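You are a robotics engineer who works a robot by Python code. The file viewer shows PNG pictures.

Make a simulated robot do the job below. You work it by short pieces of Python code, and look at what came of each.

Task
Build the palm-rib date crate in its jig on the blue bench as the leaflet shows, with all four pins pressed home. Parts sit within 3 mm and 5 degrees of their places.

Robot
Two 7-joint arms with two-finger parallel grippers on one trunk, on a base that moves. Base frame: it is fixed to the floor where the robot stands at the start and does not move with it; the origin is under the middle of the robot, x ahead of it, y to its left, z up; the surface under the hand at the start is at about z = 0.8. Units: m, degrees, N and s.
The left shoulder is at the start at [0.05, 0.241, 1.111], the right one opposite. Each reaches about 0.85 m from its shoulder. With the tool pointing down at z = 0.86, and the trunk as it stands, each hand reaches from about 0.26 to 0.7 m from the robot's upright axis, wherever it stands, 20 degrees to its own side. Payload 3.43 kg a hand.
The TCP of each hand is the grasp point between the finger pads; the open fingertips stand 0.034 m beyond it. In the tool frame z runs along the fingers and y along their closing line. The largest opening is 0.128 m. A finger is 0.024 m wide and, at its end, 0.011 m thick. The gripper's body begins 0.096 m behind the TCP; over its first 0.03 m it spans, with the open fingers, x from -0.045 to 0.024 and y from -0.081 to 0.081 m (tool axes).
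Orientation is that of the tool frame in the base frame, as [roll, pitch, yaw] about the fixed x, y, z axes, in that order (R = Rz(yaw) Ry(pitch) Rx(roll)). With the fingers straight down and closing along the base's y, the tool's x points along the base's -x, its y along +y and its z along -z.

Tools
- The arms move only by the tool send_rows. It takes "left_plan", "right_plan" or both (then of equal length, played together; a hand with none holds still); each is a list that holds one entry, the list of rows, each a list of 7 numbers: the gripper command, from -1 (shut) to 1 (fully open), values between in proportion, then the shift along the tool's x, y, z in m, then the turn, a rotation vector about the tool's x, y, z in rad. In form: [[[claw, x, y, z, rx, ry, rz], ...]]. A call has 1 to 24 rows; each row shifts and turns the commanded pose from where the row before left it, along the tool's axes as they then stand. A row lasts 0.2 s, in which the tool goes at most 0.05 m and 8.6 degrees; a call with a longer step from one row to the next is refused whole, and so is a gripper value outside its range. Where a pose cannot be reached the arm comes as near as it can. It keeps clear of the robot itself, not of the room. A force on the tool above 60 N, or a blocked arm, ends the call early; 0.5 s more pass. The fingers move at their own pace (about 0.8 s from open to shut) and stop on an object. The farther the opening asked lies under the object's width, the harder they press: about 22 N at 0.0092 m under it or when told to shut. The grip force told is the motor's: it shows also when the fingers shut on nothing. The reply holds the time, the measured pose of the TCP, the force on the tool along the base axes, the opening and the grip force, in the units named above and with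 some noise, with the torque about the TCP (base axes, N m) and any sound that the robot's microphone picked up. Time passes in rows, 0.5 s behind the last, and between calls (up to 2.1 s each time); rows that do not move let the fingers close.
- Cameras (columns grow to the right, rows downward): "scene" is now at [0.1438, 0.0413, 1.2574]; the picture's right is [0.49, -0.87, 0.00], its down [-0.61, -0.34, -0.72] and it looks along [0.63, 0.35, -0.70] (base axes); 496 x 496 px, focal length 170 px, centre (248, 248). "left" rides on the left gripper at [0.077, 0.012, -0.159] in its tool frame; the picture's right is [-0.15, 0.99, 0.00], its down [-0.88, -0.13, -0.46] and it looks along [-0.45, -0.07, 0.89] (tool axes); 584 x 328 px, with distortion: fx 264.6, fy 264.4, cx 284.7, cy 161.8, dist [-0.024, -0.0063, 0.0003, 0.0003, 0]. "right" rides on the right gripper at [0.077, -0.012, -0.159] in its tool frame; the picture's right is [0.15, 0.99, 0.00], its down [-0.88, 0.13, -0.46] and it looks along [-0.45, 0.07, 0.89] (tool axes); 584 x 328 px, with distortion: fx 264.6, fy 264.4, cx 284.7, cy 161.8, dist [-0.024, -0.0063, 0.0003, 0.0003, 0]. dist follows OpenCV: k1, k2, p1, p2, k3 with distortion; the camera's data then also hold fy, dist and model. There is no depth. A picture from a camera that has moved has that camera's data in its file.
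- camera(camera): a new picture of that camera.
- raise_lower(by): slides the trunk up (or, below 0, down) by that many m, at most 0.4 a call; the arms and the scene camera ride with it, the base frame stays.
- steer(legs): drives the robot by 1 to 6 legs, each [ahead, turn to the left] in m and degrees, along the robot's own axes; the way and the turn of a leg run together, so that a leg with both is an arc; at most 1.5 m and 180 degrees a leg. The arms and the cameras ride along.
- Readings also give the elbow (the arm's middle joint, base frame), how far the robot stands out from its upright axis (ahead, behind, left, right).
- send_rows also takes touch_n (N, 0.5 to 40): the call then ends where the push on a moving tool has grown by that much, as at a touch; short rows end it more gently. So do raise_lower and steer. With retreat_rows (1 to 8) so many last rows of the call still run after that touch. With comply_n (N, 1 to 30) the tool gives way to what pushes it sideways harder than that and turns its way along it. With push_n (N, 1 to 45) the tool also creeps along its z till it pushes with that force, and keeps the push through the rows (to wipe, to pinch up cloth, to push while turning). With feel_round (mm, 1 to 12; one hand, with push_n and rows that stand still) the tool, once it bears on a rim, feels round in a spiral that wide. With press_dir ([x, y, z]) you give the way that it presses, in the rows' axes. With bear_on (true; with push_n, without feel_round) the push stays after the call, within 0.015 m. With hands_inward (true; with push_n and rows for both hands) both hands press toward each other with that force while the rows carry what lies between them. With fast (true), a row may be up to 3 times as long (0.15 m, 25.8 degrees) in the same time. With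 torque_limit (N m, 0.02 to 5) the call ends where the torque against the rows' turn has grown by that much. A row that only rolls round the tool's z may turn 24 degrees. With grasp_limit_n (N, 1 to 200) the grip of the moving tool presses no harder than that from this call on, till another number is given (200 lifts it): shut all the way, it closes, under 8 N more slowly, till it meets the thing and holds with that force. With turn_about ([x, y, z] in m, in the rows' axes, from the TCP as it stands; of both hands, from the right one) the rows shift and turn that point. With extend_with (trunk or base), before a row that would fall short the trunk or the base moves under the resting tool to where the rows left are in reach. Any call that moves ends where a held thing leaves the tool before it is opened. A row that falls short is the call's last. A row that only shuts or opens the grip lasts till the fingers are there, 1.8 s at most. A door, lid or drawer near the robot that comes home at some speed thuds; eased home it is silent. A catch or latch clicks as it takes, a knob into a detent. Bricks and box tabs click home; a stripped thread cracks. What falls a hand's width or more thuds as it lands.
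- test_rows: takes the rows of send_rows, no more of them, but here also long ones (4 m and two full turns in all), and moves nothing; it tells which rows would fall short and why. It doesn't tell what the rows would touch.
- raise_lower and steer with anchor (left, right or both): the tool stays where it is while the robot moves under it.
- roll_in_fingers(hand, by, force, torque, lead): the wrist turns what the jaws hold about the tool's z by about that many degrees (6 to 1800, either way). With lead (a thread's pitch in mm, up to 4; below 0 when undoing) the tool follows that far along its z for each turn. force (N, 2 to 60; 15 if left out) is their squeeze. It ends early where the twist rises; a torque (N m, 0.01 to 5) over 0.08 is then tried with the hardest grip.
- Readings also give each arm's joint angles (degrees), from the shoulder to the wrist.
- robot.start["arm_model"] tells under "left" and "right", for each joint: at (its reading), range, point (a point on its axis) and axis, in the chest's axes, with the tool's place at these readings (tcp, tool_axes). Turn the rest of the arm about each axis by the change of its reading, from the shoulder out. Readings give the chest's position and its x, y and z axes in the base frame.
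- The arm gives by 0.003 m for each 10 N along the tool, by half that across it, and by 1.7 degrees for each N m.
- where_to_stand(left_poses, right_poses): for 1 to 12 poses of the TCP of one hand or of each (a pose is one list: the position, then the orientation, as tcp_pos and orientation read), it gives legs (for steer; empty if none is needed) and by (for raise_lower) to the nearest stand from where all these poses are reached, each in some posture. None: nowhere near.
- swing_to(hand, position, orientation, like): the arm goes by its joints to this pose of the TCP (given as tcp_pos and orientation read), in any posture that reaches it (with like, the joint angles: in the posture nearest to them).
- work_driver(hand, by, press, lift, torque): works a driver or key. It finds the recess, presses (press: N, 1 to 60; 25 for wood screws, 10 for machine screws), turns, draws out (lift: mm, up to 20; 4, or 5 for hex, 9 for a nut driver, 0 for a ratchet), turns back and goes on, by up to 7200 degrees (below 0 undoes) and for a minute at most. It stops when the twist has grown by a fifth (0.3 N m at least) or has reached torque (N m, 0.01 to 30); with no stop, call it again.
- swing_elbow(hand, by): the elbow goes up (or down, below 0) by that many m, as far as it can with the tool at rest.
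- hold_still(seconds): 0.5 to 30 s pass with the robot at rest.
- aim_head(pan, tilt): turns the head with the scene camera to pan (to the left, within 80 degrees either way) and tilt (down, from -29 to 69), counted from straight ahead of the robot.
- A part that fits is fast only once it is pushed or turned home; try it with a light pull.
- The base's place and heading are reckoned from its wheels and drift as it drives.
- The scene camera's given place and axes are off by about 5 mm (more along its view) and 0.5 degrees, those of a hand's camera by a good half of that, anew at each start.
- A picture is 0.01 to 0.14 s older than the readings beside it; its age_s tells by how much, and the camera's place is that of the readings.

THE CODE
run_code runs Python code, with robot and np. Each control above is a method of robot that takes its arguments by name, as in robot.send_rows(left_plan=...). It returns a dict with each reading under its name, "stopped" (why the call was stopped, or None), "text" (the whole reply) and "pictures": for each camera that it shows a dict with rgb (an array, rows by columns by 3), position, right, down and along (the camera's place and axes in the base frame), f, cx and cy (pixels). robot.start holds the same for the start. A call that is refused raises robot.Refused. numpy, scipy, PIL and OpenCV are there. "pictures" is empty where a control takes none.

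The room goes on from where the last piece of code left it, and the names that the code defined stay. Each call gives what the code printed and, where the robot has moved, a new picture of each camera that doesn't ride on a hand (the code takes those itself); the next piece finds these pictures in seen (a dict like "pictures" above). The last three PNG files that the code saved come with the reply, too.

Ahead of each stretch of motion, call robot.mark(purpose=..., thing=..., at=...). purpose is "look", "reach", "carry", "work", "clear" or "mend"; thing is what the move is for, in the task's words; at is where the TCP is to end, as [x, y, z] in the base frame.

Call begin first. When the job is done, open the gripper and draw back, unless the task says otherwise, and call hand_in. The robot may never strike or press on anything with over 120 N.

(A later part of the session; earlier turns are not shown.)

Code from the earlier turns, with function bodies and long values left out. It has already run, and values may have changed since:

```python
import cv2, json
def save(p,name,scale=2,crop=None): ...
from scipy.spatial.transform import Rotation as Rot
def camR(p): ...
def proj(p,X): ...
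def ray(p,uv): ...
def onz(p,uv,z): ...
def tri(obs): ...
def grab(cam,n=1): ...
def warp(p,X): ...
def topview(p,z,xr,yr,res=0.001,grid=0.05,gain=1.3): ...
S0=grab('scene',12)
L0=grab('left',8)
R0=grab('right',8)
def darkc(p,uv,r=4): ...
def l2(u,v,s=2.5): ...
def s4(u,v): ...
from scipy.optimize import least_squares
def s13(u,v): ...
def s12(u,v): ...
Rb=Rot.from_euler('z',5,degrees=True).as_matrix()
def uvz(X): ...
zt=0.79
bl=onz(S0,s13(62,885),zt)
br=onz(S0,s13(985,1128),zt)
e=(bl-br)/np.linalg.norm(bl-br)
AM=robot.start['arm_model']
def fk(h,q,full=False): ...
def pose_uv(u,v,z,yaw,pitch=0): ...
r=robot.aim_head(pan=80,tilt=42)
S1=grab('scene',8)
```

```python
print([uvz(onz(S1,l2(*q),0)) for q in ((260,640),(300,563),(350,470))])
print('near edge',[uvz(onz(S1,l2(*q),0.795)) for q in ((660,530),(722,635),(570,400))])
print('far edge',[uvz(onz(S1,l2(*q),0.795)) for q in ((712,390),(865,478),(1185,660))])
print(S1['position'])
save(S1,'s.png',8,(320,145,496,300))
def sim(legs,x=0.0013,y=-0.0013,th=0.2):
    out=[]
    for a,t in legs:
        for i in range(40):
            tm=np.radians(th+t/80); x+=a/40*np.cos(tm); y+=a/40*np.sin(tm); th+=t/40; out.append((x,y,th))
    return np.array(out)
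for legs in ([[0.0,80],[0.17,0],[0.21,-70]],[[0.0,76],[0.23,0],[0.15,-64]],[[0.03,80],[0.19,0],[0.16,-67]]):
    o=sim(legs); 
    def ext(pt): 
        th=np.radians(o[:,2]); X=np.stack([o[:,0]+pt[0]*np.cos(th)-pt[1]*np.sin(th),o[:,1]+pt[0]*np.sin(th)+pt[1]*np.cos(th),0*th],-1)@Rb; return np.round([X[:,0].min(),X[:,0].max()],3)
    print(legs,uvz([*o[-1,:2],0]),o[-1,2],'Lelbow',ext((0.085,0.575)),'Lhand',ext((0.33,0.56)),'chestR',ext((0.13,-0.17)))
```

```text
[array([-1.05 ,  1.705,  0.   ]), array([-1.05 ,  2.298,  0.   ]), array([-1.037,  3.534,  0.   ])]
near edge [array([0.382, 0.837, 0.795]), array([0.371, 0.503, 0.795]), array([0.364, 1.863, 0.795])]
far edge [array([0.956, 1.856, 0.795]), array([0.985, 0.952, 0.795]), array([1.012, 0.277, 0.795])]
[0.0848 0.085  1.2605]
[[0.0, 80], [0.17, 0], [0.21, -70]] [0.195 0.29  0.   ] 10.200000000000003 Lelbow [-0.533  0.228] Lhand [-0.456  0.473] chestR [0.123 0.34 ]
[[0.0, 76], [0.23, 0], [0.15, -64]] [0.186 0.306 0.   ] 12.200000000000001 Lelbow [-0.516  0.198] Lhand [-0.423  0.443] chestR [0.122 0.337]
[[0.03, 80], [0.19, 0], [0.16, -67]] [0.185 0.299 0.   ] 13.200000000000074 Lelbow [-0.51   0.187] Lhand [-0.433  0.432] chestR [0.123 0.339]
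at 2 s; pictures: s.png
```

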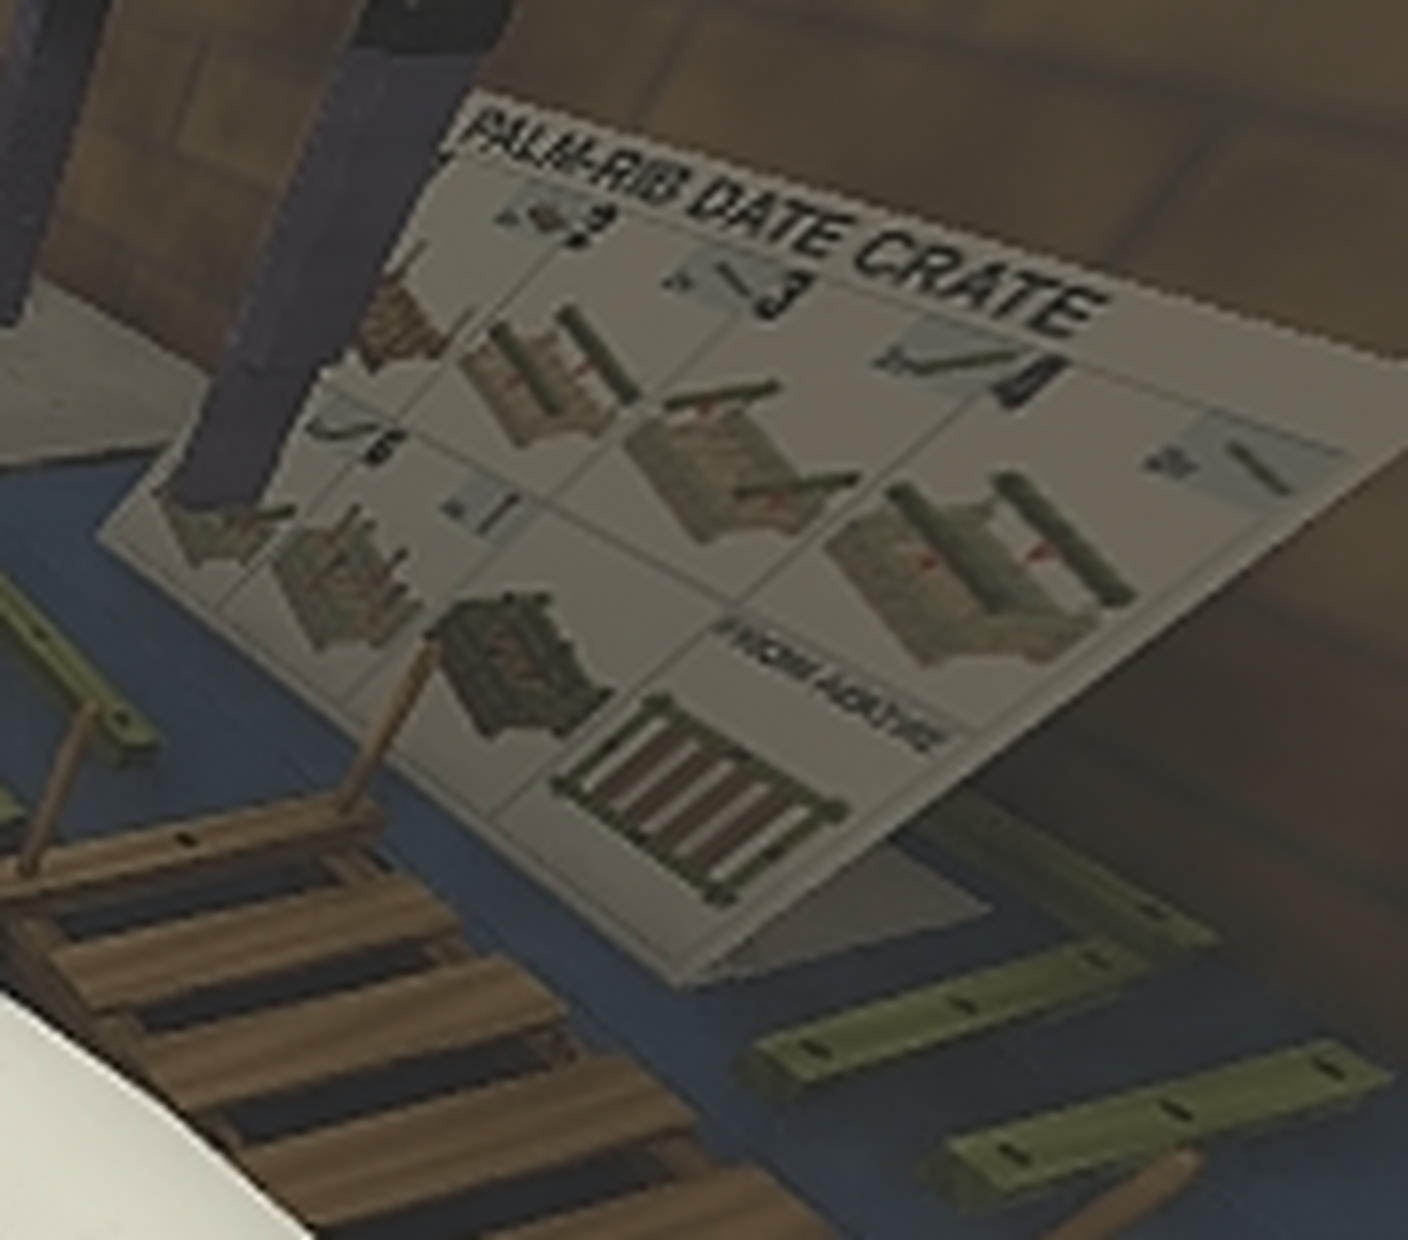

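```python
legs=[[0.0,76],[0.235,0],[0.14,-61]]
o=sim(legs); print(uvz([*o[-1,:2],0]),o[-1])
th=np.radians(o[-1,2])
robot.mark(purpose='reach',thing='the jig on the blue bench',at=[o[-1,0]+0.44*np.cos(th),o[-1,1]+0.44*np.sin(th),1.105])
r=robot.steer(legs=legs); print(r['text'])
r=robot.aim_head(pan=-10,tilt=52)
last=r
S2=grab('scene',12); L2=grab('left',8); R2=grab('right',8)
save(S2,'s.png',3.5,(20,80,480,400)); save(L2,'l.png',2.5); save(R2,'r.png',2.5)
```

```text
[0.178 0.308 0.   ] [ 0.15058334  0.32245081 15.2       ]
t: 9.6
left_tcp_pos: [0.405, 0.875, 1.1014]
left_orientation: [-179.9, 0.0, -165.3]
left_force: [0.1, 0.6, 0.0]
left_wrist_torque: [0.01, -0.01, 0.02]
left_finger_gap: 0.128
left_gripper_force: 0.2
left_joint angles: [-5.8, 119.2, 20.3, 89.7, 119.8, -102.1, 9.7]
left_elbow: [0.1154, 0.8298, 1.2663]
right_tcp_pos: [0.5904, 0.4328, 1.1057]
right_orientation: [-179.9, -0.1, -165.4]
right_force: [-0.8, -0.1, 0.0]
right_wrist_torque: [-0.01, -0.01, 0.01]
right_finger_gap: 0.1282
right_gripper_force: 0.1
right_joint angles: [109.1, 5.8, -72.7, 72.8, -76.2, 113.2, -107.2]
right_elbow: [0.5603, 0.1599, 1.2193]
trunk travel left (down, up): [-0.282, 0.119]
robot x, y, heading: [0.1626, 0.316, 14.9]
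stands out: [0.486, 0.28, 0.573, 0.321]
chest position: [0.1643, 0.3201, 1.1105]
chest axes: [[0.9672, 0.2541, 0.0], [-0.2541, 0.9672, 0.0001], [0.0, -0.0001, 1.0]]
head pan, tilt: [80.1, 42.0]
at 12 s; pictures: scene, s.png, l.png, r.png
```

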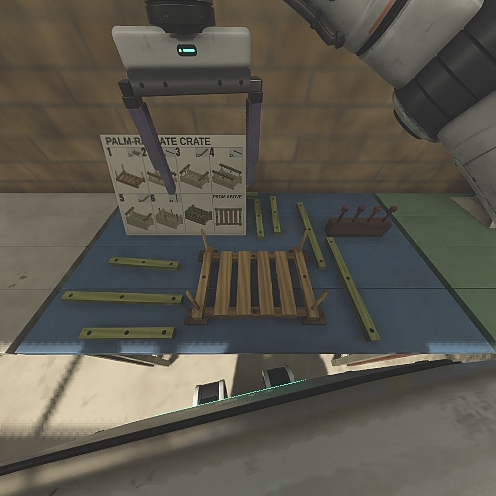

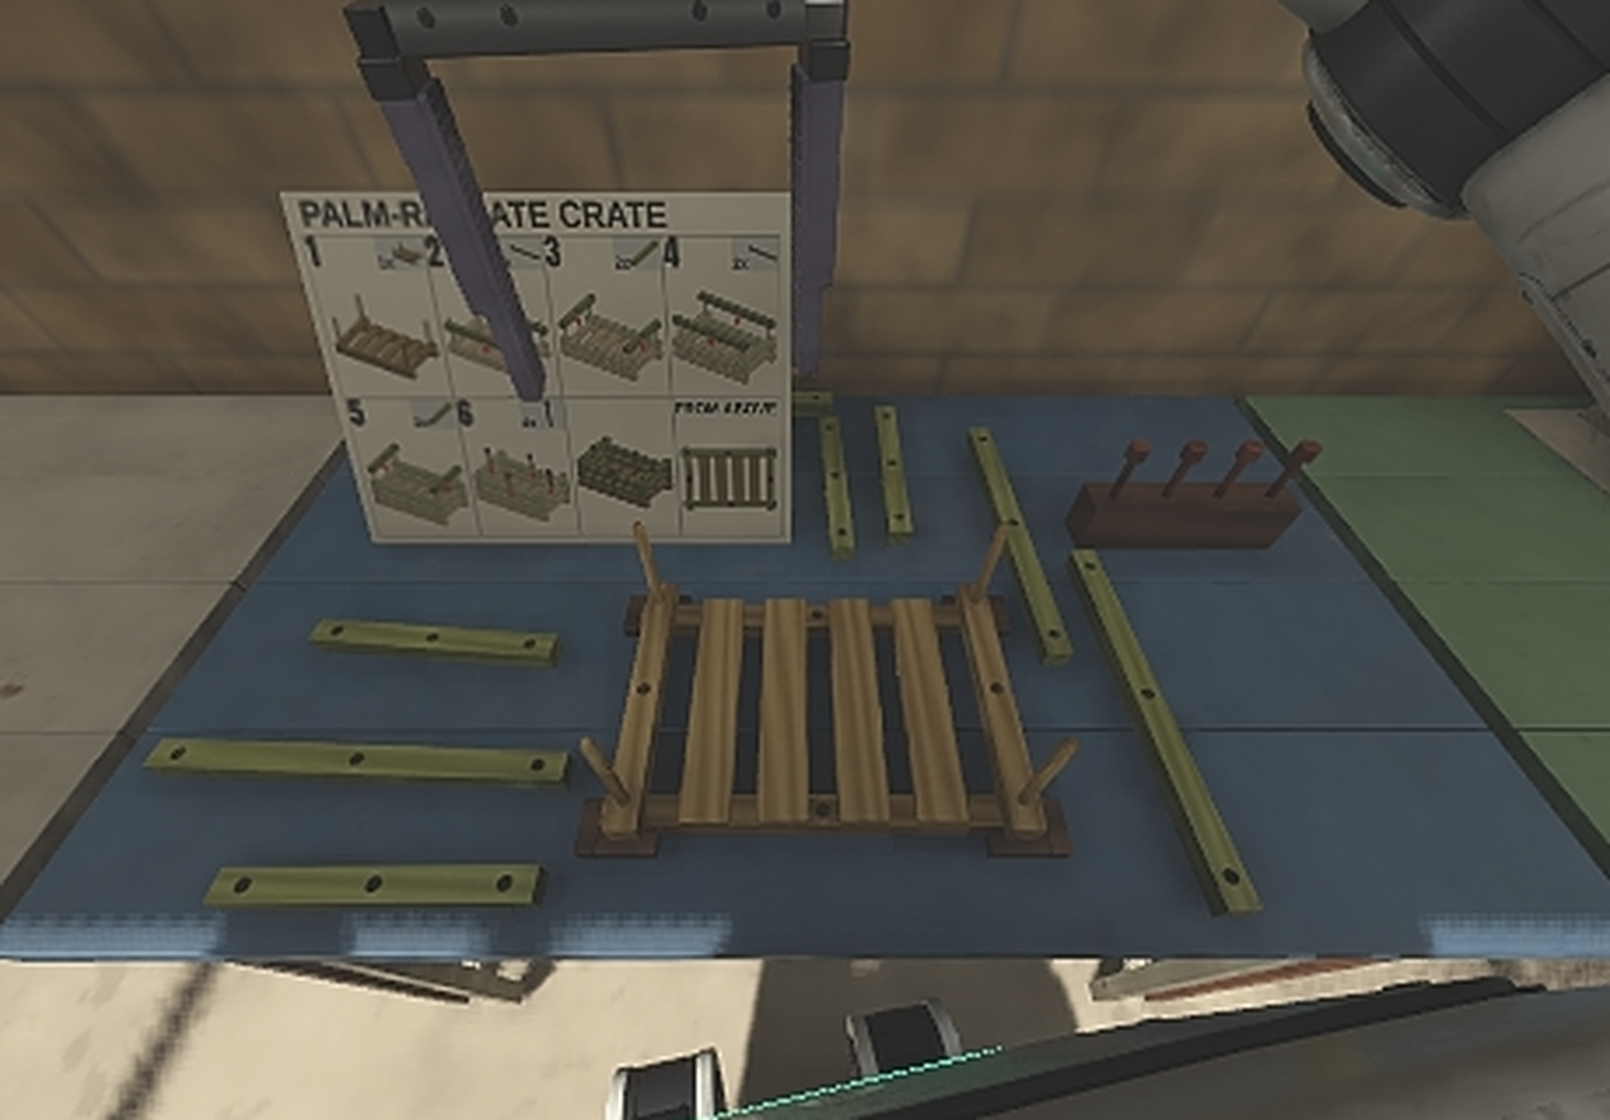

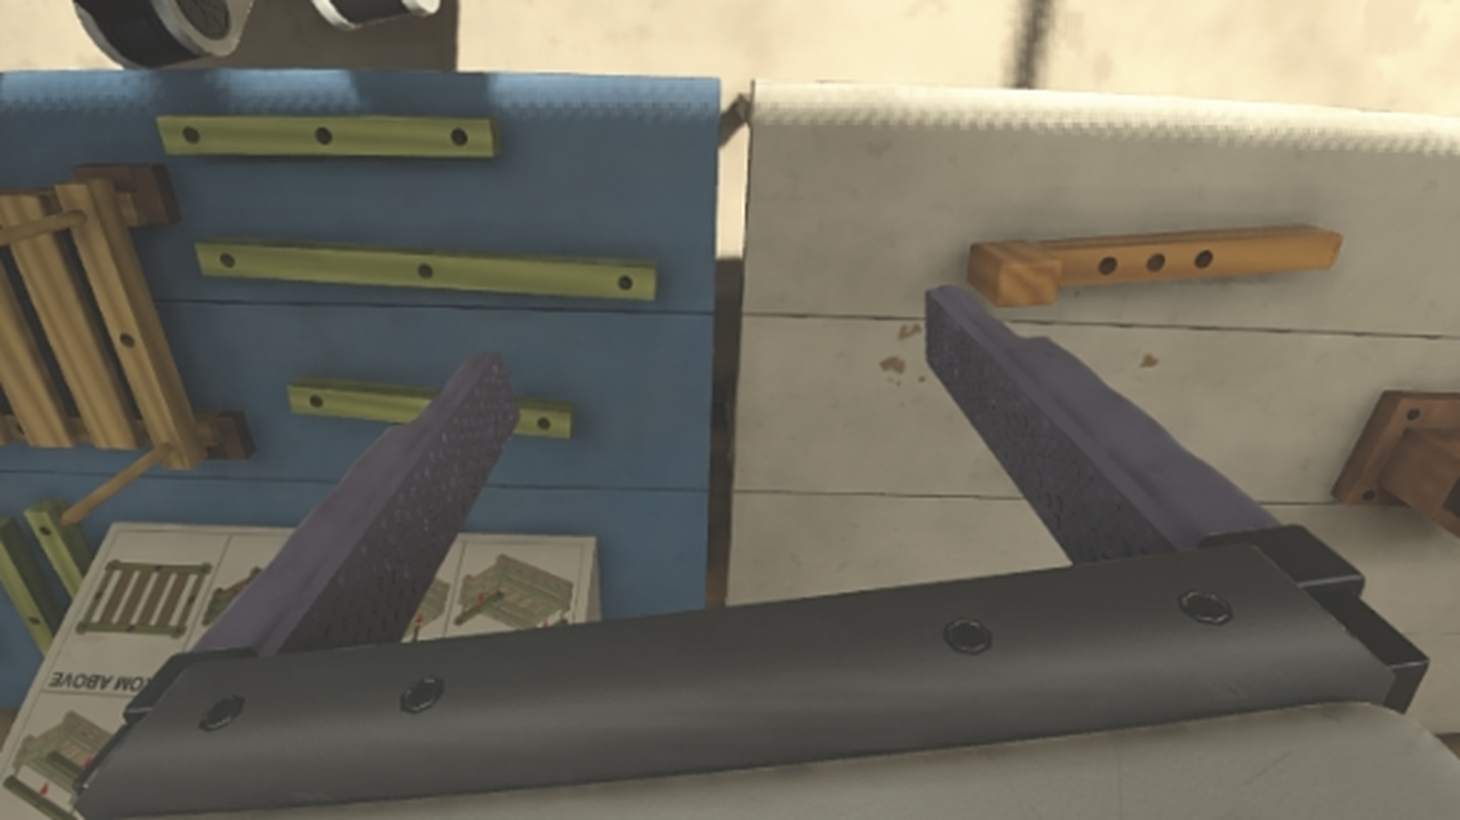

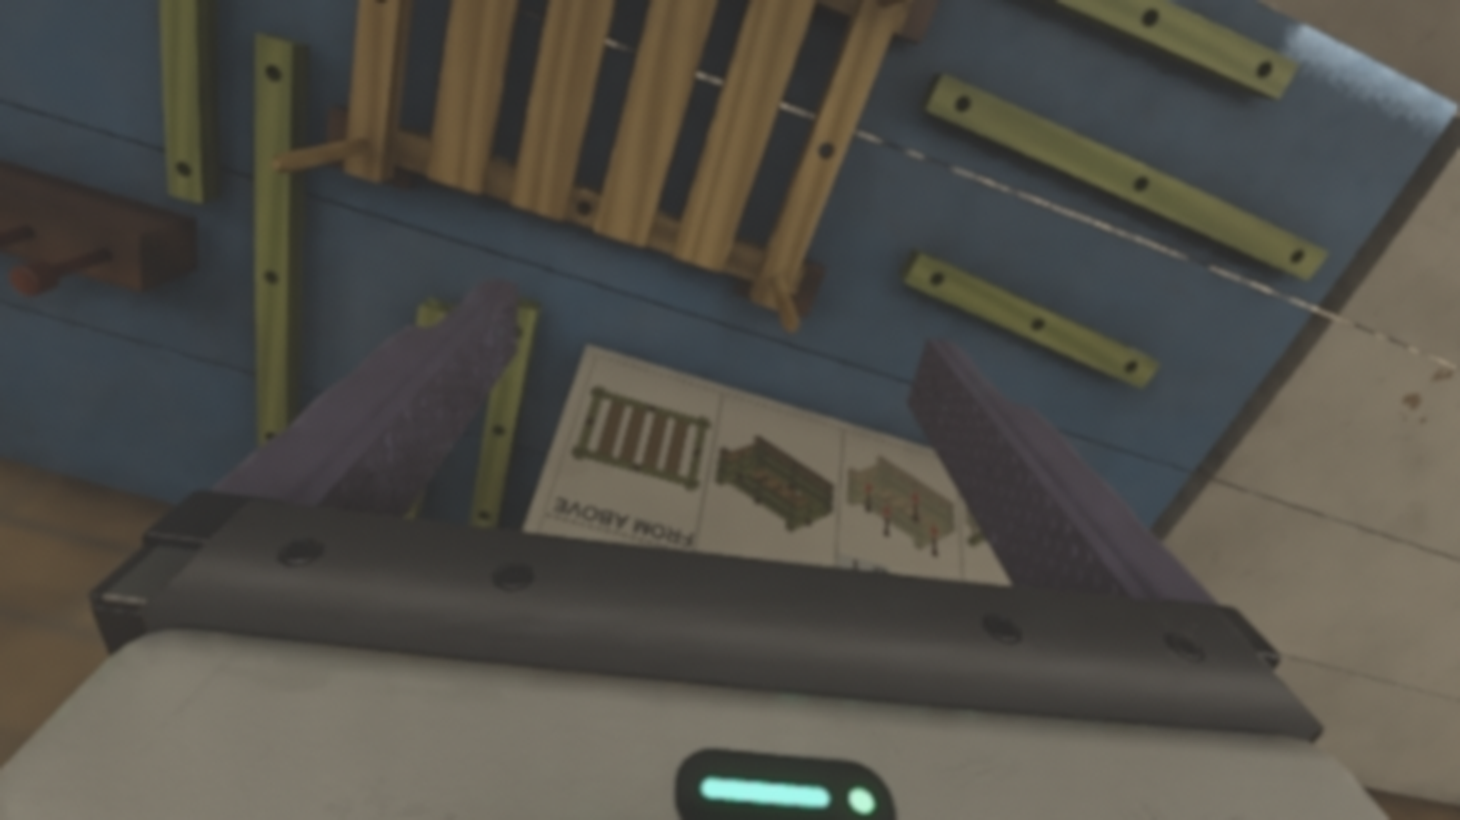

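```python
print(last['text'])
def s35(u,v): return np.array([20+(u+.5)/3.5-.5,80+(v+.5)/3.5-.5])
def s8(u,v): return np.array([320+(u+.5)/8-.5,145+(v+.5)/8-.5])
for p,c,st in ((S0,'scene',0),(S1,'scene',0),(L0,'left',0),(R0,'right',0),(S2,'scene',1),(L2,'left',1),(R2,'right',1)): p['cam']=c; p['stand']=st
PIC=dict(S0=S0,S1=S1,L0=L0,R0=R0,S2=S2,L2=L2,R2=R2)
OBS=[]
def addh(pn,f,d,r):
    for k,q in d.items(): OBS.append((pn,k,darkc(PIC[pn],f(*q),r),0.25))
def addp(pn,f,d,s=0.6):
    for k,q in d.items(): OBS.append((pn,k,f(*q),s))
addh('L0',l2,dict(E1=(831,191),E2=(965,158),E3=(1103,125),C1=(850,307),C2=(1048,270),C3=(1252,232),F1=(917,427),F3=(1145,397),hL=(762,408),hN=(547,331)),4)
addh('L0',l2,dict(A1=(184,358),A2=(283,506),hF=(619,521)),3)
addh('R0',l2,dict(A1=(835,190),A2=(816,377),A3=(800,524),B1=(881,447),hL=(1344,408),hN=(1203,277),C1=(1440,339),F1=(1412,461)),3)
addh('S0',s4,dict(E1=(308,526),E2=(240,500),E3=(177,477),C1=(372,475),C2=(272,439),C3=(184,407),F1=(413,411),F2=(356,391),F3=(304,371),A1=(818,714),A2=(855,579),A3=(881,482),B1=(804,517),B2=(836,436),B3=(861,373),hR=(711,525),G1=(682,405)),2)
addh('S1',s8,dict(G1=(817,1050),G2=(963,1005),G3=(1098,960),H1=(1015,1155),H2=(1177,1110),H3=(1330,1068),D1=(1153,910),hL=(187,840),F1=(122,718)),2)
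addh('S2',s35,dict(E1=(504,883),E2=(373,884),E3=(242,885),C1=(538,765),C2=(357,759),C3=(178,753),F1=(529,644),F2=(432,637),F3=(336,631),A1=(1231,876),A2=(1148,693),A3=(1090,566),B1=(1054,633),B3=(980,438),G1=(842,531),G2=(835,476),G3=(830,428),H1=(899,516),H2=(892,463),H3=(885,416),D1=(815,398),hL=(643,689),hR=(996,688),hN=(822,809),hF=(817,615)),2)
addh('L2',l2,dict(E1=(191,135),E2=(323,136),E3=(459,136),C1=(227,260),C2=(425,271),C3=(625,283),F1=(316,401),F3=(543,423),hL=(127,340)),4)
addh('R2',l2,dict(E2=(1150,17),E3=(1264,69),C1=(963,103),C2=(1141,184),C3=(1297,256),F1=(937,278),F2=(1037,324),F3=(1131,367),hL=(826,150),hF=(584,207),A3=(183,169),B1=(273,73),B2=(270,276)),4)
addh('R2',l2,dict(G2=(499,429),G3=(484,514)),3)
addp('L0',l2,dict(pNR=(284,453),pFL=(798,587),pNL=(744,350)))
addp('R0',l2,dict(pNR=(1096,321),pFL=(1396,577)))
addp('S0',s4,dict(pNR=(676,510),pFL=(490,322),pNL=(370,413),pFR=(754,385)))
addp('S2',s35,dict(pNR=(1076,739),pFL=(638,523),pNL=(584,739),pFR=(1004,523)))
addp('L2',l2,dict(pFL=(64,521)))
addp('R2',l2,dict(pFL=(794,329),pFR=(276,165)))
addp('S0',s13,dict(lBL=(62,885),lBR=(985,1128),lTL=(130,78),lTR=(1163,200)))
addp('S2',s35,dict(lBL=(372,543),lBR=(792,543),lTL=(279,192),lTR=(791,192)))
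addp('S1',s8,dict(lBL=(97,538),lBR=(680,986),lRR=(992,908)))
addp('S0',s12,dict(lRR=(320,213),n2=(1202,398),n3=(1380,435),n4=(1570,472)))
addp('S2',s35,dict(n1=(1139,446),n2=(1196,446),n3=(1252,446),n4=(1310,446)))
addp('R2',l2,dict(lBR=(588,345),n1=(26,282)))
addp('L2',l2,dict(lBR=(112,522),lBL=(597,537)))
CAL={c:np.zeros(6) for c in ('scene','left','right')}; DR={0:np.zeros(3)}; CUR=1
def cal(p,CALx=None,DRx=None,pe=None):
    c=(CALx or CAL)[p['cam']]; q=dict(p); R=camR(p)
    U,_,Vt=np.linalg.svd(R); R=U@Vt
    pos=np.asarray(p['position'])+c[:3]@R; R=Rot.from_rotvec(c[3:]).as_matrix()@R
    if pe is not None: pos=pos+pe[:3]; R=Rot.from_rotvec(pe[3:]).as_matrix()@R
    if p['stand']!=CUR:
        d=(DRx or DR)[p['stand']]; Rz=Rot.from_euler('z',d[2]).as_matrix(); o=np.array([0.16,0.32,0]); pos=Rz@(pos-o)+o+[d[0],d[1],0]; R=R@Rz.T
    q['position']=pos; q['right'],q['down'],q['along']=R
    return q
PT={}
def ba(verbose=True):
    global CAL,DR,PT,DIM
    names=sorted({o[1] for o in OBS}); 
    for n in names:
        if n not in PT:
            ob=[(cal(PIC[o[0]]),o[2]) for o in OBS if o[1]==n]
            PT[n]=tri(ob)[0] if len(ob)>1 and n[0] not in 'ABCDEFGH' and n!='lRR' else onz(ob[0][0],ob[0][1],0.81)
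    sts=sorted(DR); pics=sorted({o[0] for o in OBS})
    grp={pn:([names.index(o[1]) for o in OBS if o[0]==pn],np.array([o[2] for o in OBS if o[0]==pn]),np.array([o[3] for o in OBS if o[0]==pn])) for pn in pics}
    x0=np.concatenate([CAL['scene'],CAL['left'],CAL['right'],[0.815,0.27,0.17,0.925],*[DR[s] for s in sts],np.zeros(6*len(pics)),*[PT[n] for n in names]])
    def un(x):
        C=dict(scene=x[:6],left=x[6:12],right=x[12:18]); dim=x[18:22]; k=22
        D={s:x[k+3*i:k+3*i+3] for i,s in enumerate(sts)}; k+=3*len(sts)
        PE=x[k:k+6*len(pics)].reshape(-1,6); k+=6*len(pics)
        return C,dim,D,PE,x[k:].reshape(-1,3)
    def res(x):
        C,dim,D,PE,P=un(x); out=[]
        for i,pn in enumerate(pics):
            idx,uv,s=grp[pn]; out.append(((proj(cal(PIC[pn],C,D,PE[i]),P[idx])-uv)/s[:,None]).ravel())
        out.append(C['scene']/[.004,.004,.006,.007,.007,.007])
        for h in ('left','right'): out.append(C[h]/[.002,.002,.003,.004,.004,.004])
        for s in sts: out.append(D[s]/[.01,.01,.02])
        out.append((PE/[.0003,.0003,.0003,.0007,.0007,.0007]).ravel())
        Q=dict(zip(names,P)); e=[]
        for n in names:
            if n[0] in 'ABCDEFGH': e.append((Q[n][2]-dim[0])/0.0003)
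            if n[0]=='p': e.append((Q[n][2]-dim[3])/0.0003)
        for rb in 'ABCEFGH':
            a,b,c=Q[rb+'1'],Q[rb+'2'],Q[rb+'3']; e+=list(((a+c)/2-b)[:2]/0.0003); e.append((np.linalg.norm(a-c)-(dim[1] if rb in 'ABC' else dim[2]))/0.0003)
        for h,a,b,l in (('hN','pNL','pNR',1),('hF','pFL','pFR',1),('hL','pNL','pFL',2),('hR','pNR','pFR',2)):
            e+=list(((Q[a]+Q[b])/2-Q[h])[:2]/0.0002); e.append((np.linalg.norm(Q[a]-Q[b])-dim[l])/0.0002)
        e.append((np.linalg.norm(Q['pNL']-Q['pFR'])-np.linalg.norm(Q['pNR']-Q['pFL']))/0.0002)
        e+=[(Q['hN'][2]-Q['hF'][2])/0.0003,(Q['hL'][2]-Q['hR'][2])/0.0003,(Q['lRR'][2]-Q['lBR'][2])/0.001]
        out.append(np.array(e)); return np.concatenate(out)
    s=least_squares(res,x0,loss='soft_l1',f_scale=2,x_scale=0.001,max_nfev=30)
    CAL,DIM,DR,PE,P=un(s.x); PT.update(dict(zip(names,P)))
    sd=np.sqrt(np.diag(np.linalg.inv(s.jac.T@s.jac))); sC,sdim,_,_,sP=un(sd)
    print('cost',s.cost,'n',len(s.fun)-len(x0),'dim',np.round(DIM,4),np.round(sdim*1e3,2),'drift',DR)
    for c in CAL: print(c,np.round(CAL[c]*1e3,1),np.round(sC[c]*1e3,1))
    for i,n in enumerate(names):
        if verbose or n[0] in 'phn': print(n,np.round(PT[n],4),uvz(PT[n]),np.round(sP[i]*1e3,1))
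    for o in OBS:
        e=proj(cal(PIC[o[0]],pe=PE[pics.index(o[0])]),PT[o[1]])-o[2]
        if np.abs(e).max()>3*o[3]: print('outlier',o[0],o[1],np.round(e,1))
ba()
```

```text
t: 11.7
left_tcp_pos: [0.4052, 0.875, 1.1013]
left_orientation: [-179.9, 0.0, -165.3]
left_force: [1.1, 0.2, 0.3]
left_wrist_torque: [-0.01, -0.01, 0.0]
left_finger_gap: 0.128
left_gripper_force: 0.0
left_joint angles: [-5.8, 119.2, 20.3, 89.7, 119.8, -102.1, 9.7]
left_elbow: [0.1154, 0.8298, 1.2663]
right_tcp_pos: [0.5904, 0.4328, 1.1058]
right_orientation: [-179.9, -0.1, -165.4]
right_force: [0.1, -0.5, -0.5]
right_wrist_torque: [-0.04, -0.01, 0.05]
right_finger_gap: 0.1282
right_gripper_force: 0.1
right_joint angles: [109.1, 5.8, -72.7, 72.8, -76.2, 113.2, -107.2]
right_elbow: [0.5603, 0.1599, 1.2193]
trunk travel left (down, up): [-0.282, 0.119]
robot x, y, heading: [0.1627, 0.316, 14.9]
stands out: [0.486, 0.28, 0.573, 0.321]
chest position: [0.1643, 0.3202, 1.1105]
chest axes: [[0.9672, 0.2539, 0.0], [-0.2539, 0.9672, 0.0], [0.0, 0.0, 1.0]]
head pan, tilt: [-10.1, 52.0]
cost 54.92142913984616 n 212 dim [0.819  0.2707 0.1699 0.9322] [2.85 1.11 0.72 2.62] drift {0: array([ 0.01603345, -0.00745884, -0.00934605])}
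scene [ -1.6  -1.5   7.1 -14.6  -3.3  -0.8] [1.1 1.6 1.7 1.4 1.9 1.7]
left [ 0.2 -3.4  1.4 -1.4 -1.2 -0.1] [1.8 1.7 2.  2.  1.5 2.1]
right [-1.8  1.  -6.2 -1.7  2.2 -1.5] [1.2 1.4 2.  1.8 1.4 2.1]
A1 [0.4348 0.0691 0.819 ] [0.439 0.031 0.819] [1.2 1.7 2.9]
A2 [0.5693 0.0847 0.819 ] [0.575 0.035 0.819] [1.5 1.8 2.9]
A3 [0.7037 0.1002 0.819 ] [0.71  0.038 0.819] [1.9 1.9 2.9]
B1 [0.6223 0.1492 0.819 ] [0.633 0.094 0.819] [1.7 1.7 2.9]
B2 [0.7568 0.1641 0.819 ] [0.768 0.098 0.819] [2.1 1.9 2.9]
B3 [0.8912 0.1791 0.819 ] [0.903 0.101 0.819] [2.6 2.1 2.9]
C1 [0.4729 0.5506 0.8191] [0.519 0.507 0.819] [1.2 1.1 2.9]
C2 [0.4668 0.6856 0.8191] [0.525 0.642 0.819] [1.3 1.4 2.9]
C3 [0.4606 0.8209 0.819 ] [0.53  0.778 0.819] [1.5 1.9 2.9]
D1 [0.9585 0.3755 0.8191] [0.988 0.29  0.819] [3.2 2.  2.9]
E1 [0.3934 0.544  0.8191] [0.439 0.508 0.819] [1.  1.1 2.9]
E2 [0.3861 0.6286 0.8189] [0.439 0.593 0.819] [1.1 1.2 2.9]
E3 [0.3788 0.7133 0.8189] [0.44  0.678 0.819] [1.2 1.5 2.9]
F1 [0.5759 0.595  0.8191] [0.626 0.543 0.819] [1.6 1.3 2.9]
F2 [0.5761 0.68   0.8191] [0.633 0.627 0.819] [1.7 1.5 2.9]
F3 [0.5764 0.7649 0.8191] [0.641 0.712 0.819] [1.8 1.8 2.9]
G1 [0.7295 0.3353 0.819 ] [0.756 0.27  0.819] [2.1 1.5 2.9]
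G2 [0.8141 0.3444 0.8191] [0.841 0.272 0.819] [2.4 1.6 2.9]
G3 [0.8984 0.3542 0.819 ] [0.926 0.275 0.819] [2.7 1.8 2.9]
H1 [0.7563 0.2776 0.819 ] [0.778 0.211 0.819] [2.2 1.7 2.9]
H2 [0.8411 0.2828 0.819 ] [0.863 0.208 0.819] [2.5 1.8 2.9]
H3 [0.9259 0.288  0.8191] [0.947 0.206 0.819] [2.8 1.9 2.9]
hF [0.626  0.3536 0.8197] [0.654 0.298 0.82 ] [1.6 1.3 2.9]
hL [0.5305 0.4815 0.8393] [0.57  0.433 0.839] [1.3 1.1 2.8]
hN [0.4568 0.3398 0.8198] [0.485 0.299 0.82 ] [1.1 1.1 2.9]
hR [0.5526 0.2119 0.8392] [0.569 0.163 0.839] [1.4 1.4 2.8]
lBL [0.6925 0.8063 0.803 ] [0.76  0.743 0.803] [2.8 2.3 3.4]
lBR [0.7247 0.3853 0.8047] [0.755 0.321 0.805] [2.3 1.6 3.3]
lRR [0.9149 0.4003 0.8046] [0.946 0.319 0.805] [5.4 3.2 3.4]
lTL [0.8356 0.8107 1.0665] [0.903 0.735 1.066] [15.  14.   5.5]
lTR [0.8713 0.3954 1.0662] [0.902 0.318 1.066] [8.2 2.7 3.5]
n1 [0.7659 0.0778 0.9119] [0.77  0.011 0.912] [3.9 4.2 4.8]
n2 [0.7699 0.0277 0.9102] [ 0.769 -0.04   0.91 ] [4.9 3.1 4. ]
n3 [ 0.7742 -0.0222  0.9102] [ 0.769 -0.09   0.91 ] [4.7 3.3 3.9]
n4 [ 0.7771 -0.0723  0.9115] [ 0.768 -0.14   0.911] [4.6 3.5 3.7]
pFL [0.6151 0.4885 0.9322] [0.655 0.433 0.932] [1.6 1.2 2.6]
pFR [0.6372 0.2188 0.9321] [0.654 0.162 0.932] [1.7 1.5 2.6]
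pNL [0.4458 0.4747 0.9323] [0.486 0.434 0.932] [1.1 1.  2.6]
pNR [0.4679 0.2048 0.9321] [0.484 0.163 0.932] [1.2 1.4 2.6]
at 12 s; pictures: none, as the robot has not moved
```

```python
def plane_u(u,vr,zr,res=0.003):
    V,Z=np.meshgrid(np.arange(vr[1],vr[0],-res),np.arange(zr[1],zr[0],-res))
    return np.stack([np.full_like(V,u),V,Z],-1)@Rb.T
def hp(a): 
    g=a.mean(-1); return cv2.GaussianBlur(g,(0,0),1)-cv2.GaussianBlur(g,(0,0),8)
for u in np.arange(0.98,1.16,0.01):
    X=plane_u(u,(0.15,0.27),(0.88,1.25)); a=hp(warp(cal(S0),X)); b=hp(warp(cal(S2),X))
    X=plane_u(u,(0.85,1.1),(1.0,1.3)); c=hp(warp(cal(S0),X)); d=hp(warp(cal(S2),X))
    print(round(u,2),round(np.corrcoef(a.ravel(),b.ravel())[0,1],2),round(np.corrcoef(c.ravel(),d.ravel())[0,1],2))
print('far edge',uvz(onz(cal(S2),s35(1000,396),0.80)),'near',uvz(onz(cal(S2),s35(800,958),0.80)))
save(S2,'s.png',9,(235,180,405,275)); save(S2,'s2.png',10,(95,130,255,240)); save(S1,'s3.png',12,(380,260,496,400))
```

```text
0.98 0.54 0.1
0.99 0.63 0.12
1.0 0.74 0.15
1.01 0.83 0.17
1.02 0.89 0.18
1.03 0.89 0.17
1.04 0.83 0.17
1.05 0.73 0.14
1.06 0.61 0.05
1.07 0.5 0.03
1.08 0.41 0.09
1.09 0.33 0.09
1.1 0.28 0.12
1.11 0.24 0.11
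1.12 0.2 0.09
1.13 0.16 0.08
1.14 0.14 0.09
1.15 0.11 0.1
far edge [1.017 0.051 0.8  ] near [0.398 0.315 0.8  ]
at 12 s; pictures: s.png, s2.png, s3.png
```

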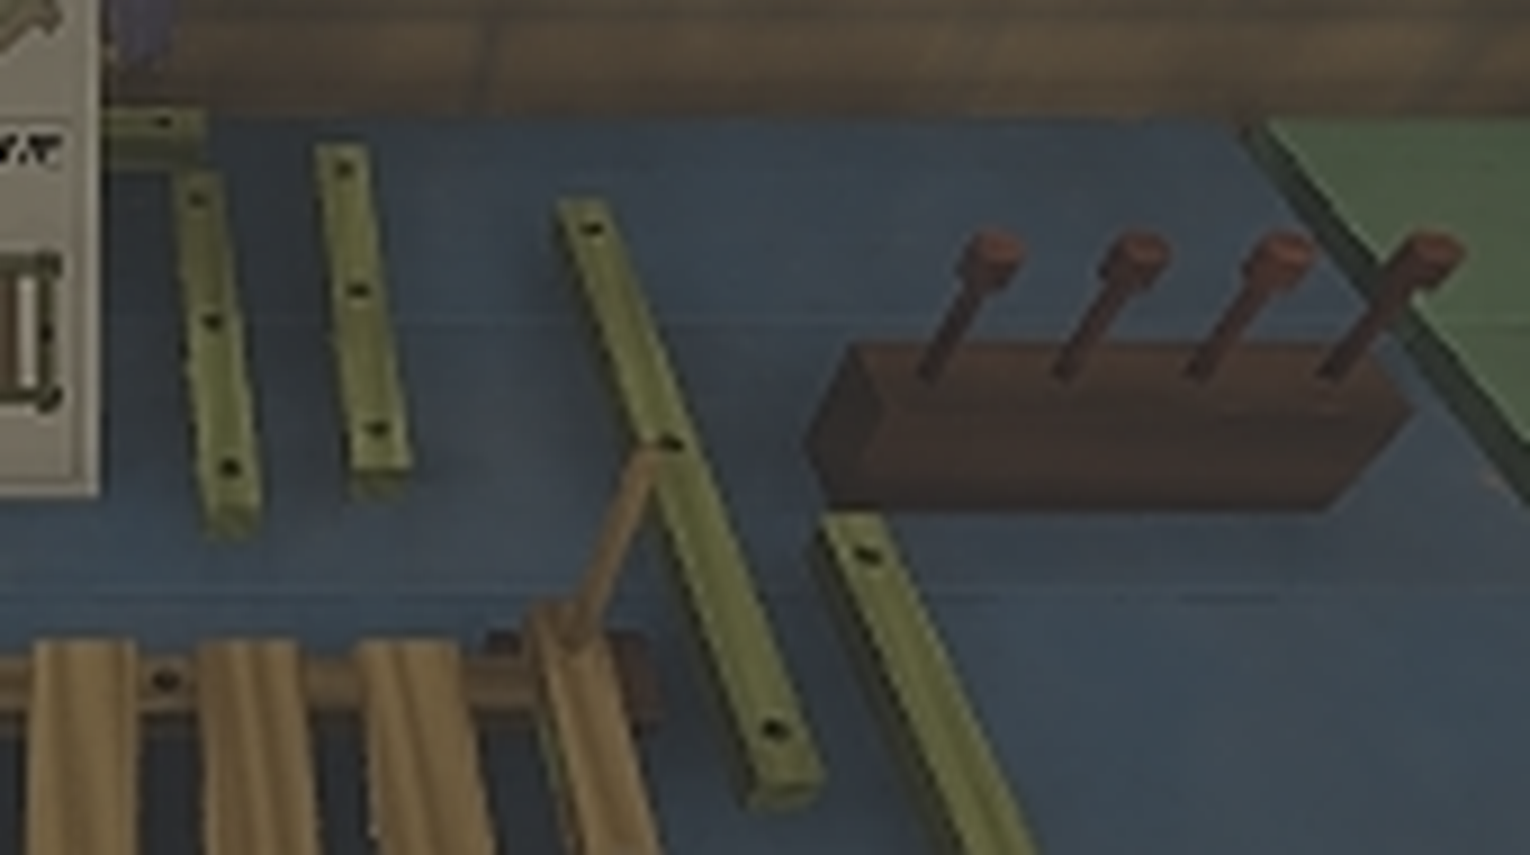

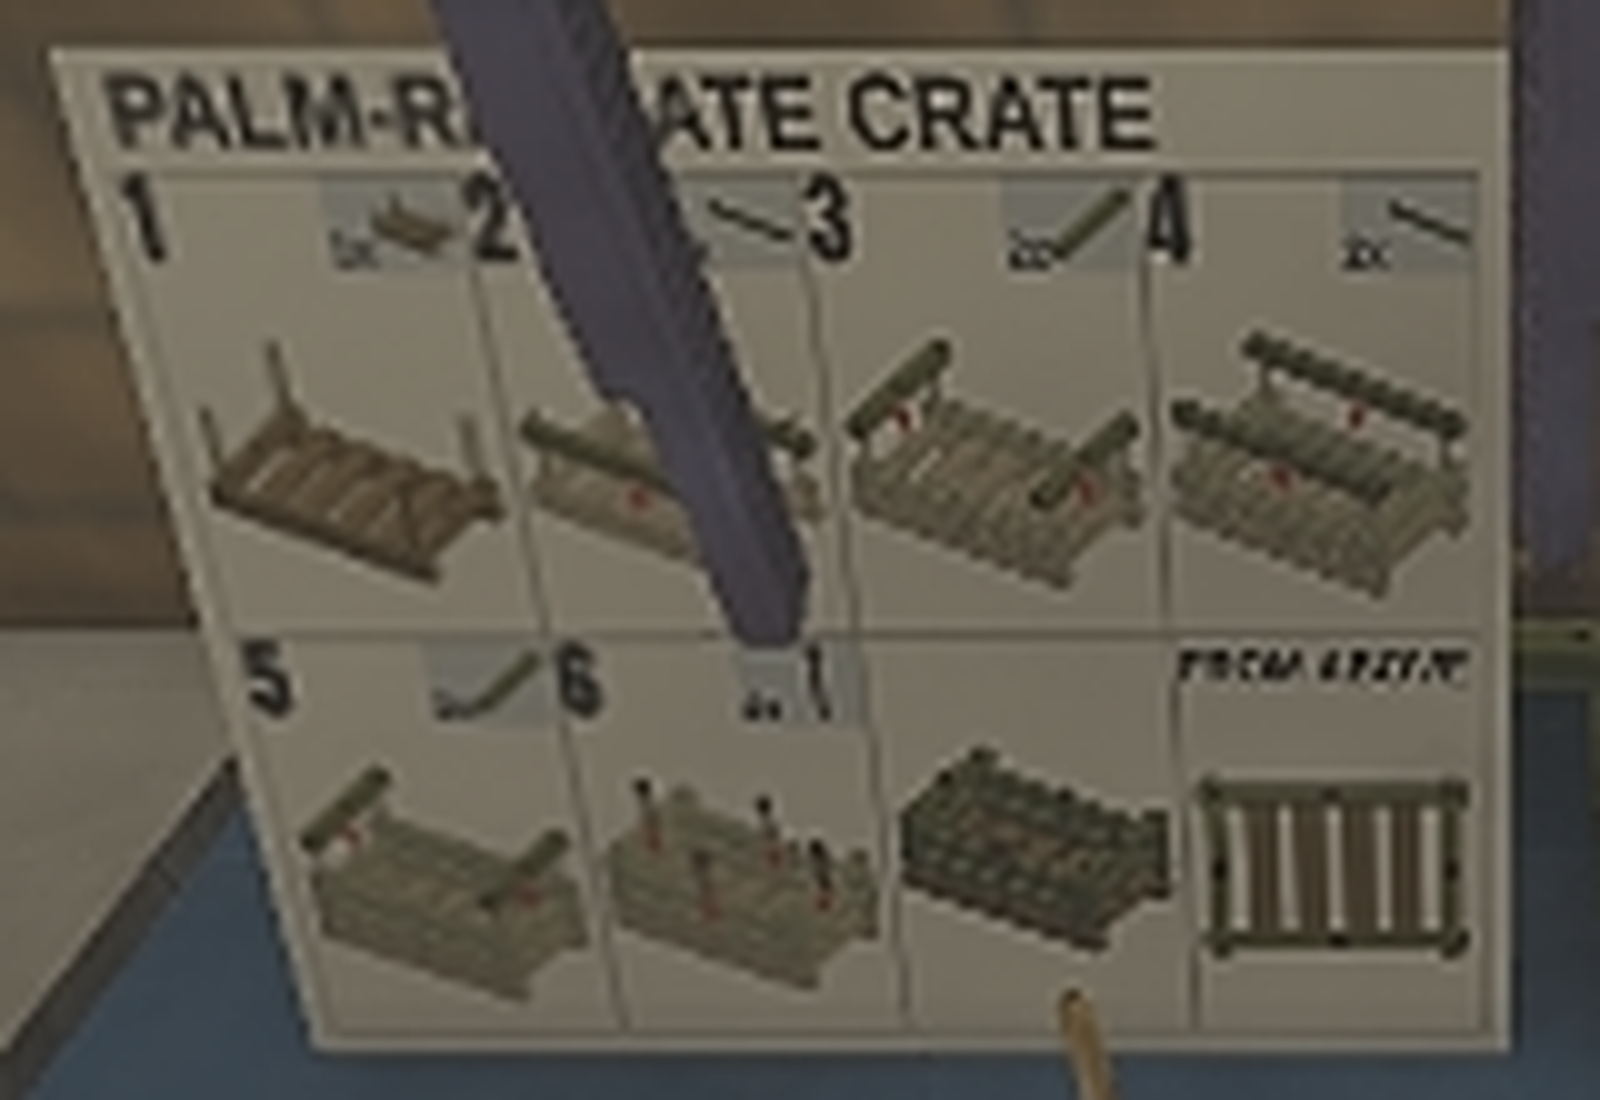

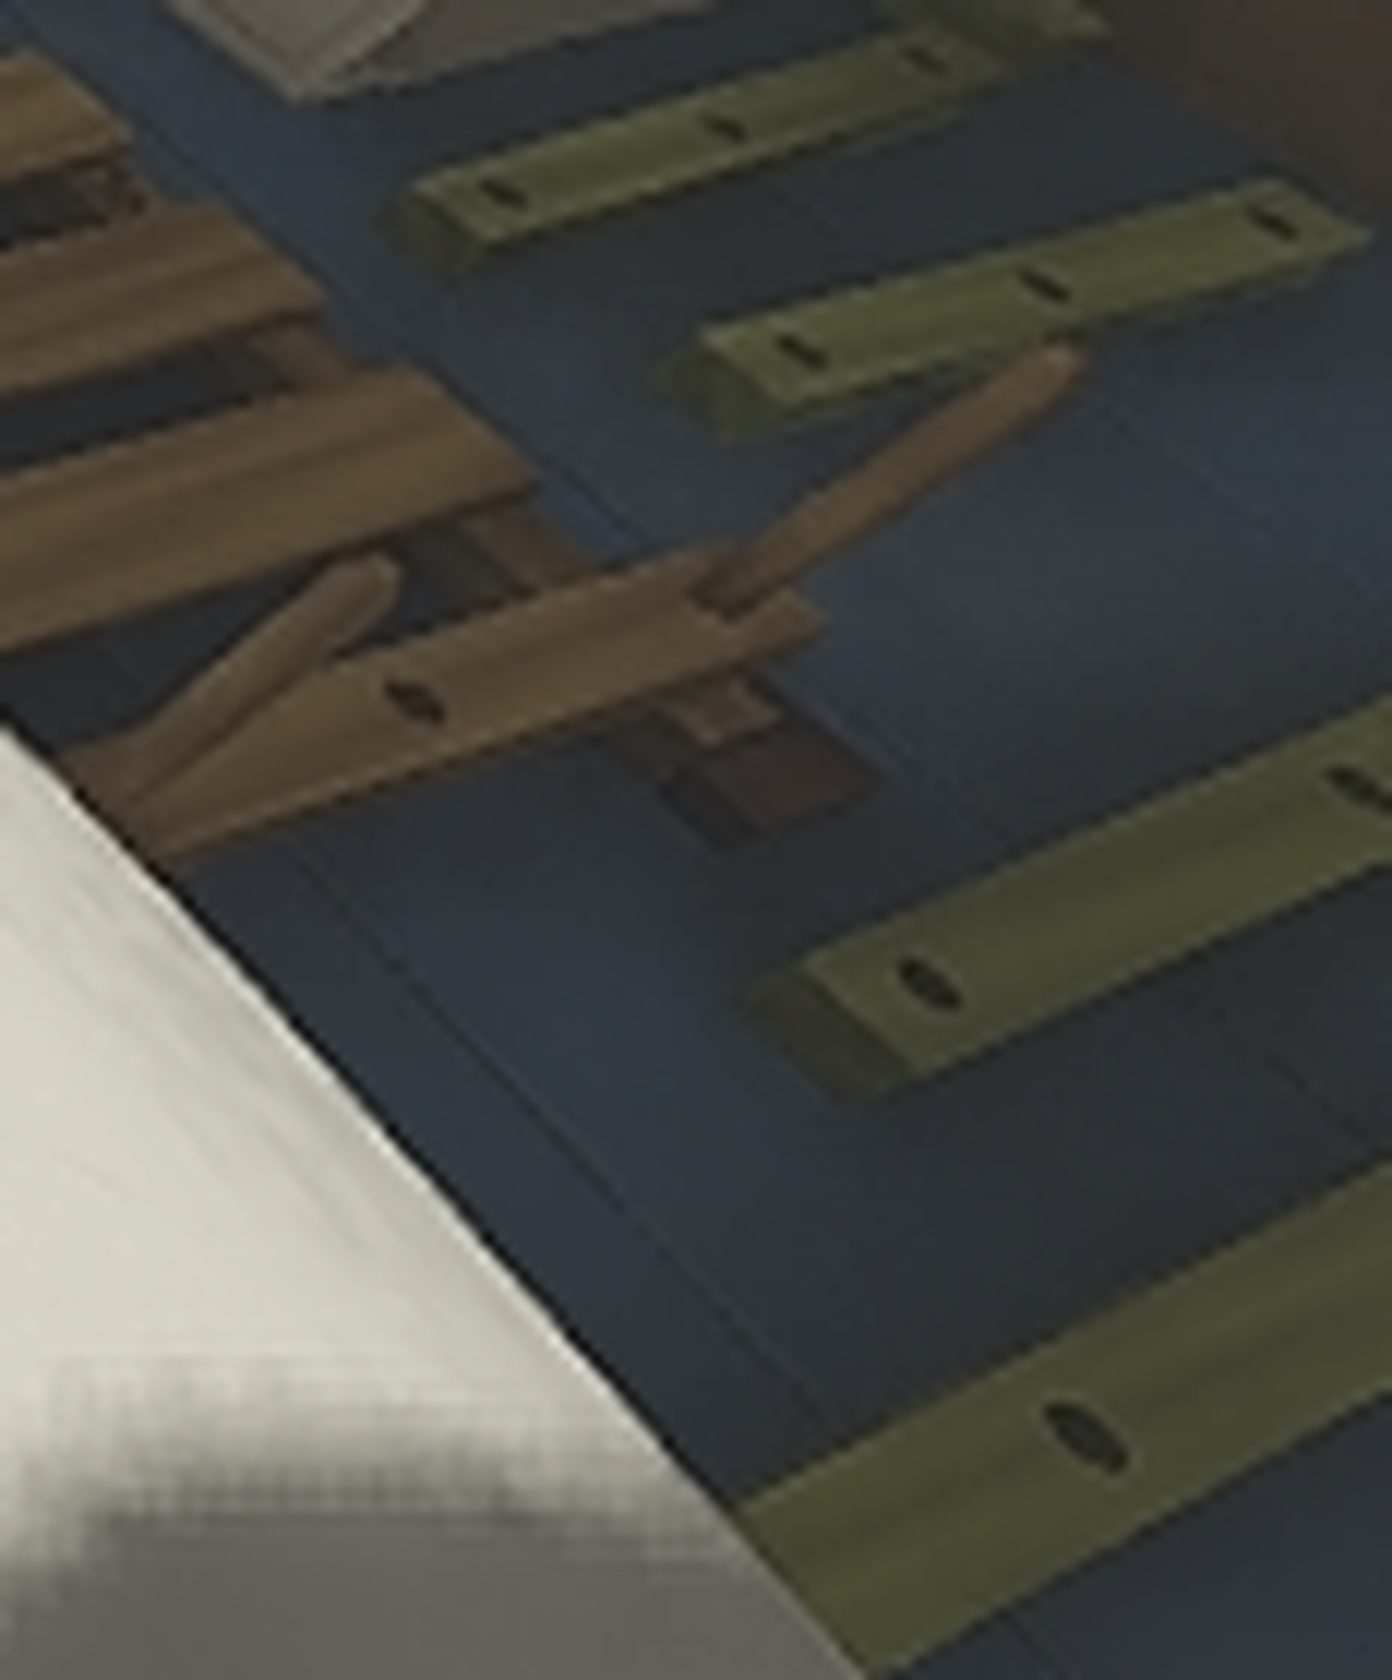

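```python
from scipy.spatial.transform import Slerp
from scipy.ndimage import gaussian_filter1d
def pose(r,h): return np.array(r[h+'_tcp_pos'],float),Rot.from_euler('xyz',r[h+'_orientation'],degrees=True).as_matrix()
MNT={}
for h,prs in (('left',((L0,robot.start),(L2,last))),('right',((R0,robot.start),(R2,last)))):
    ts=[];Rs=[]
    for p,r in prs:
        P,R=pose(r,h); ts.append(R.T@(p['position']-P)); Rs.append(camR(p)@R)
    print(h,np.round(ts,4),np.round(Rs,4))
    MNT[h]=(np.mean(ts,0),Rot.from_matrix(Rs).mean().as_matrix())
def tcp_of(p):
    t,M=MNT[p['cam']]; R=Rot.from_matrix(camR(p).T@M).as_matrix(); return p['position']-R@t,R
def snap(cam,name=None,n=6):
    p=grab(cam,n); p['cam']=cam; p['stand']=CUR
    if name: PIC[name]=p
    return p
def Rdown(yaw,tilt=0):
    # yaw: bearing of tool x; tilt>0: fingers lean toward -x of the tool (away from the camera side)
    return Rot.from_euler('xyz',[180,0,yaw],degrees=True).as_matrix()@Rot.from_euler('y',-tilt,degrees=True).as_matrix()
def W(u,v,z): return Rb@np.array([u,v,z])
def gv(o): return float(np.clip(2*o/0.128-1,-1,1))
CMD={h:pose(last,h) for h in ('left','right')}; GR={'left':1.0,'right':1.0}
def path(start,wps,step=0.04,astep=7.5,blend=0.6,n=None):
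    Ps=np.array([start[0]]+[w[0] for w in wps],float); Rs=Rot.from_matrix([start[1]]+[w[1] for w in wps])
    seg=np.maximum(np.linalg.norm(np.diff(Ps,axis=0),axis=1)/step,np.degrees((Rs[:-1].inv()*Rs[1:]).magnitude())/astep)+1e-6
    T=np.r_[0,np.cumsum(seg)]; N=1001; t=np.linspace(0,T[-1],N)
    P=np.stack([np.interp(t,T,Ps[:,i]) for i in range(3)],-1); Q=Slerp(T,Rs)(np.clip(t,0,T[-1])).as_quat()
    for i in range(1,N):
        if Q[i]@Q[i-1]<0: Q[i]*=-1
    if len(wps)>1 and blend>0:
        A=np.c_[P,Q]; E=np.r_[2*A[0]-A[:0:-1],A,2*A[-1]-A[-2::-1]]
        A=gaussian_filter1d(E,blend/T[-1]*N,axis=0)[N-1:2*N-1]; P,Q=A[:,:3],A[:,3:]
    if n is None: n=max(2,int(np.ceil(T[-1]+1.3)))
    w=np.ones(n); w[0]=0.55; w[-1]=0.35
    if n>3: w[-2]=0.8
    s=np.cumsum(w)/w.sum(); idx=np.round(s*(N-1)).astype(int)
    return [(P[i],Rot.from_quat(Q[i]).as_matrix()) for i in idx]
def torows(start,ps,g):
    rows=[];P0,R0=start
    gs=g if np.ndim(g) else [g]*len(ps)
    for (P,R),gg in zip(ps,gs):
        rows.append([float(gg),*map(float,R0.T@(P-P0)),*map(float,Rot.from_matrix(R0.T@R).as_rotvec())]); P0,R0=P,R
    return rows
def rep(r,h):
    P,R=pose(r,h); e=P-CMD[h][0]; a=np.degrees(Rot.from_matrix(R@CMD[h][1].T).as_rotvec())
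    print(h,'t',r['t'],'stop:',r['stopped'],'| uvz',np.round(P@Rb,4),'ori',r[h+'_orientation'],'err mm',np.round(e@Rb*1e3,1),'deg',np.round(a@Rb,2),'F',r[h+'_force'],'T',r[h+'_wrist_torque'],'gap',r[h+'_finger_gap'],'gf',r[h+'_gripper_force'],'\n   q',r[h+'_joint angles'],'elbow',uvz(r[h+'_elbow']),'chest z',r['chest position'][2])
    for k in r:
        if k not in robot.start: print('   ',k,':',r[k])
def run(h,ps,g=None,**kw):
    global last
    if g is None: g=GR[h]
    rows=torows(CMD[h],ps,g)
    assert len(rows)<=24,len(rows)
    r=robot.send_rows(**{h+'_plan':[rows]},**kw); last=r
    CMD[h]=ps[-1]; GR[h]=rows[-1][0]; rep(r,h)
    if r['stopped'] or any(k in kw for k in ('comply_n','push_n')): CMD[h]=pose(r,h)
    return r
def test(h,wps,start=None):
    r=robot.test_rows(**{h+'_plan':[torows(start or CMD[h],wps,GR[h])]}); print(r['text'])
def bearing(a,b): d=PT[b]-PT[a]; return np.degrees(np.arctan2(d[1],d[0]))
def at(n,z): return np.array([PT[n][0],PT[n][1],z])
yA=bearing('A3','A1'); yC=bearing('pFR','pFL'); print(yA,yC)
test('right',[(at('A2',0.91),Rdown(yA)),(at('A2',0.837),Rdown(yA)),(at('A2',0.99),Rdown(yA)),(at('hF',0.99),Rdown(yC)),(at('hF',0.875),Rdown(yC)),(at('hF',0.99),Rdown(yC)),(at('B2',0.99),Rdown(yA)),(at('B2',0.837),Rdown(yA)),(at('B2',0.99),Rdown(yA)),(at('hN',0.99),Rdown(yC)),(at('hN',0.875),Rdown(yC))])
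```

```text
left [[ 0.0777  0.0114 -0.1569]
 [ 0.0764  0.0104 -0.1586]] [[[-1.453e-01  9.895e-01 -1.800e-03]
  [-8.802e-01 -1.301e-01 -4.564e-01]
  [-4.519e-01 -6.470e-02  8.897e-01]]

 [[-1.476e-01  9.890e-01 -3.000e-04]
  [-8.806e-01 -1.316e-01 -4.550e-01]
  [-4.501e-01 -6.700e-02  8.904e-01]]]
right [[ 0.0757 -0.0123 -0.1585]
 [ 0.0774 -0.0106 -0.1567]] [[[ 0.1486  0.9888 -0.0043]
  [-0.8806  0.1304 -0.4554]
  [-0.4498  0.0715  0.8902]]

 [[ 0.1486  0.9889 -0.0011]
  [-0.8798  0.1318 -0.4568]
  [-0.4515  0.0688  0.8897]]]
-173.41218959539074 94.69099963302972
every row is in reach
at 12 s; pictures: scene
```

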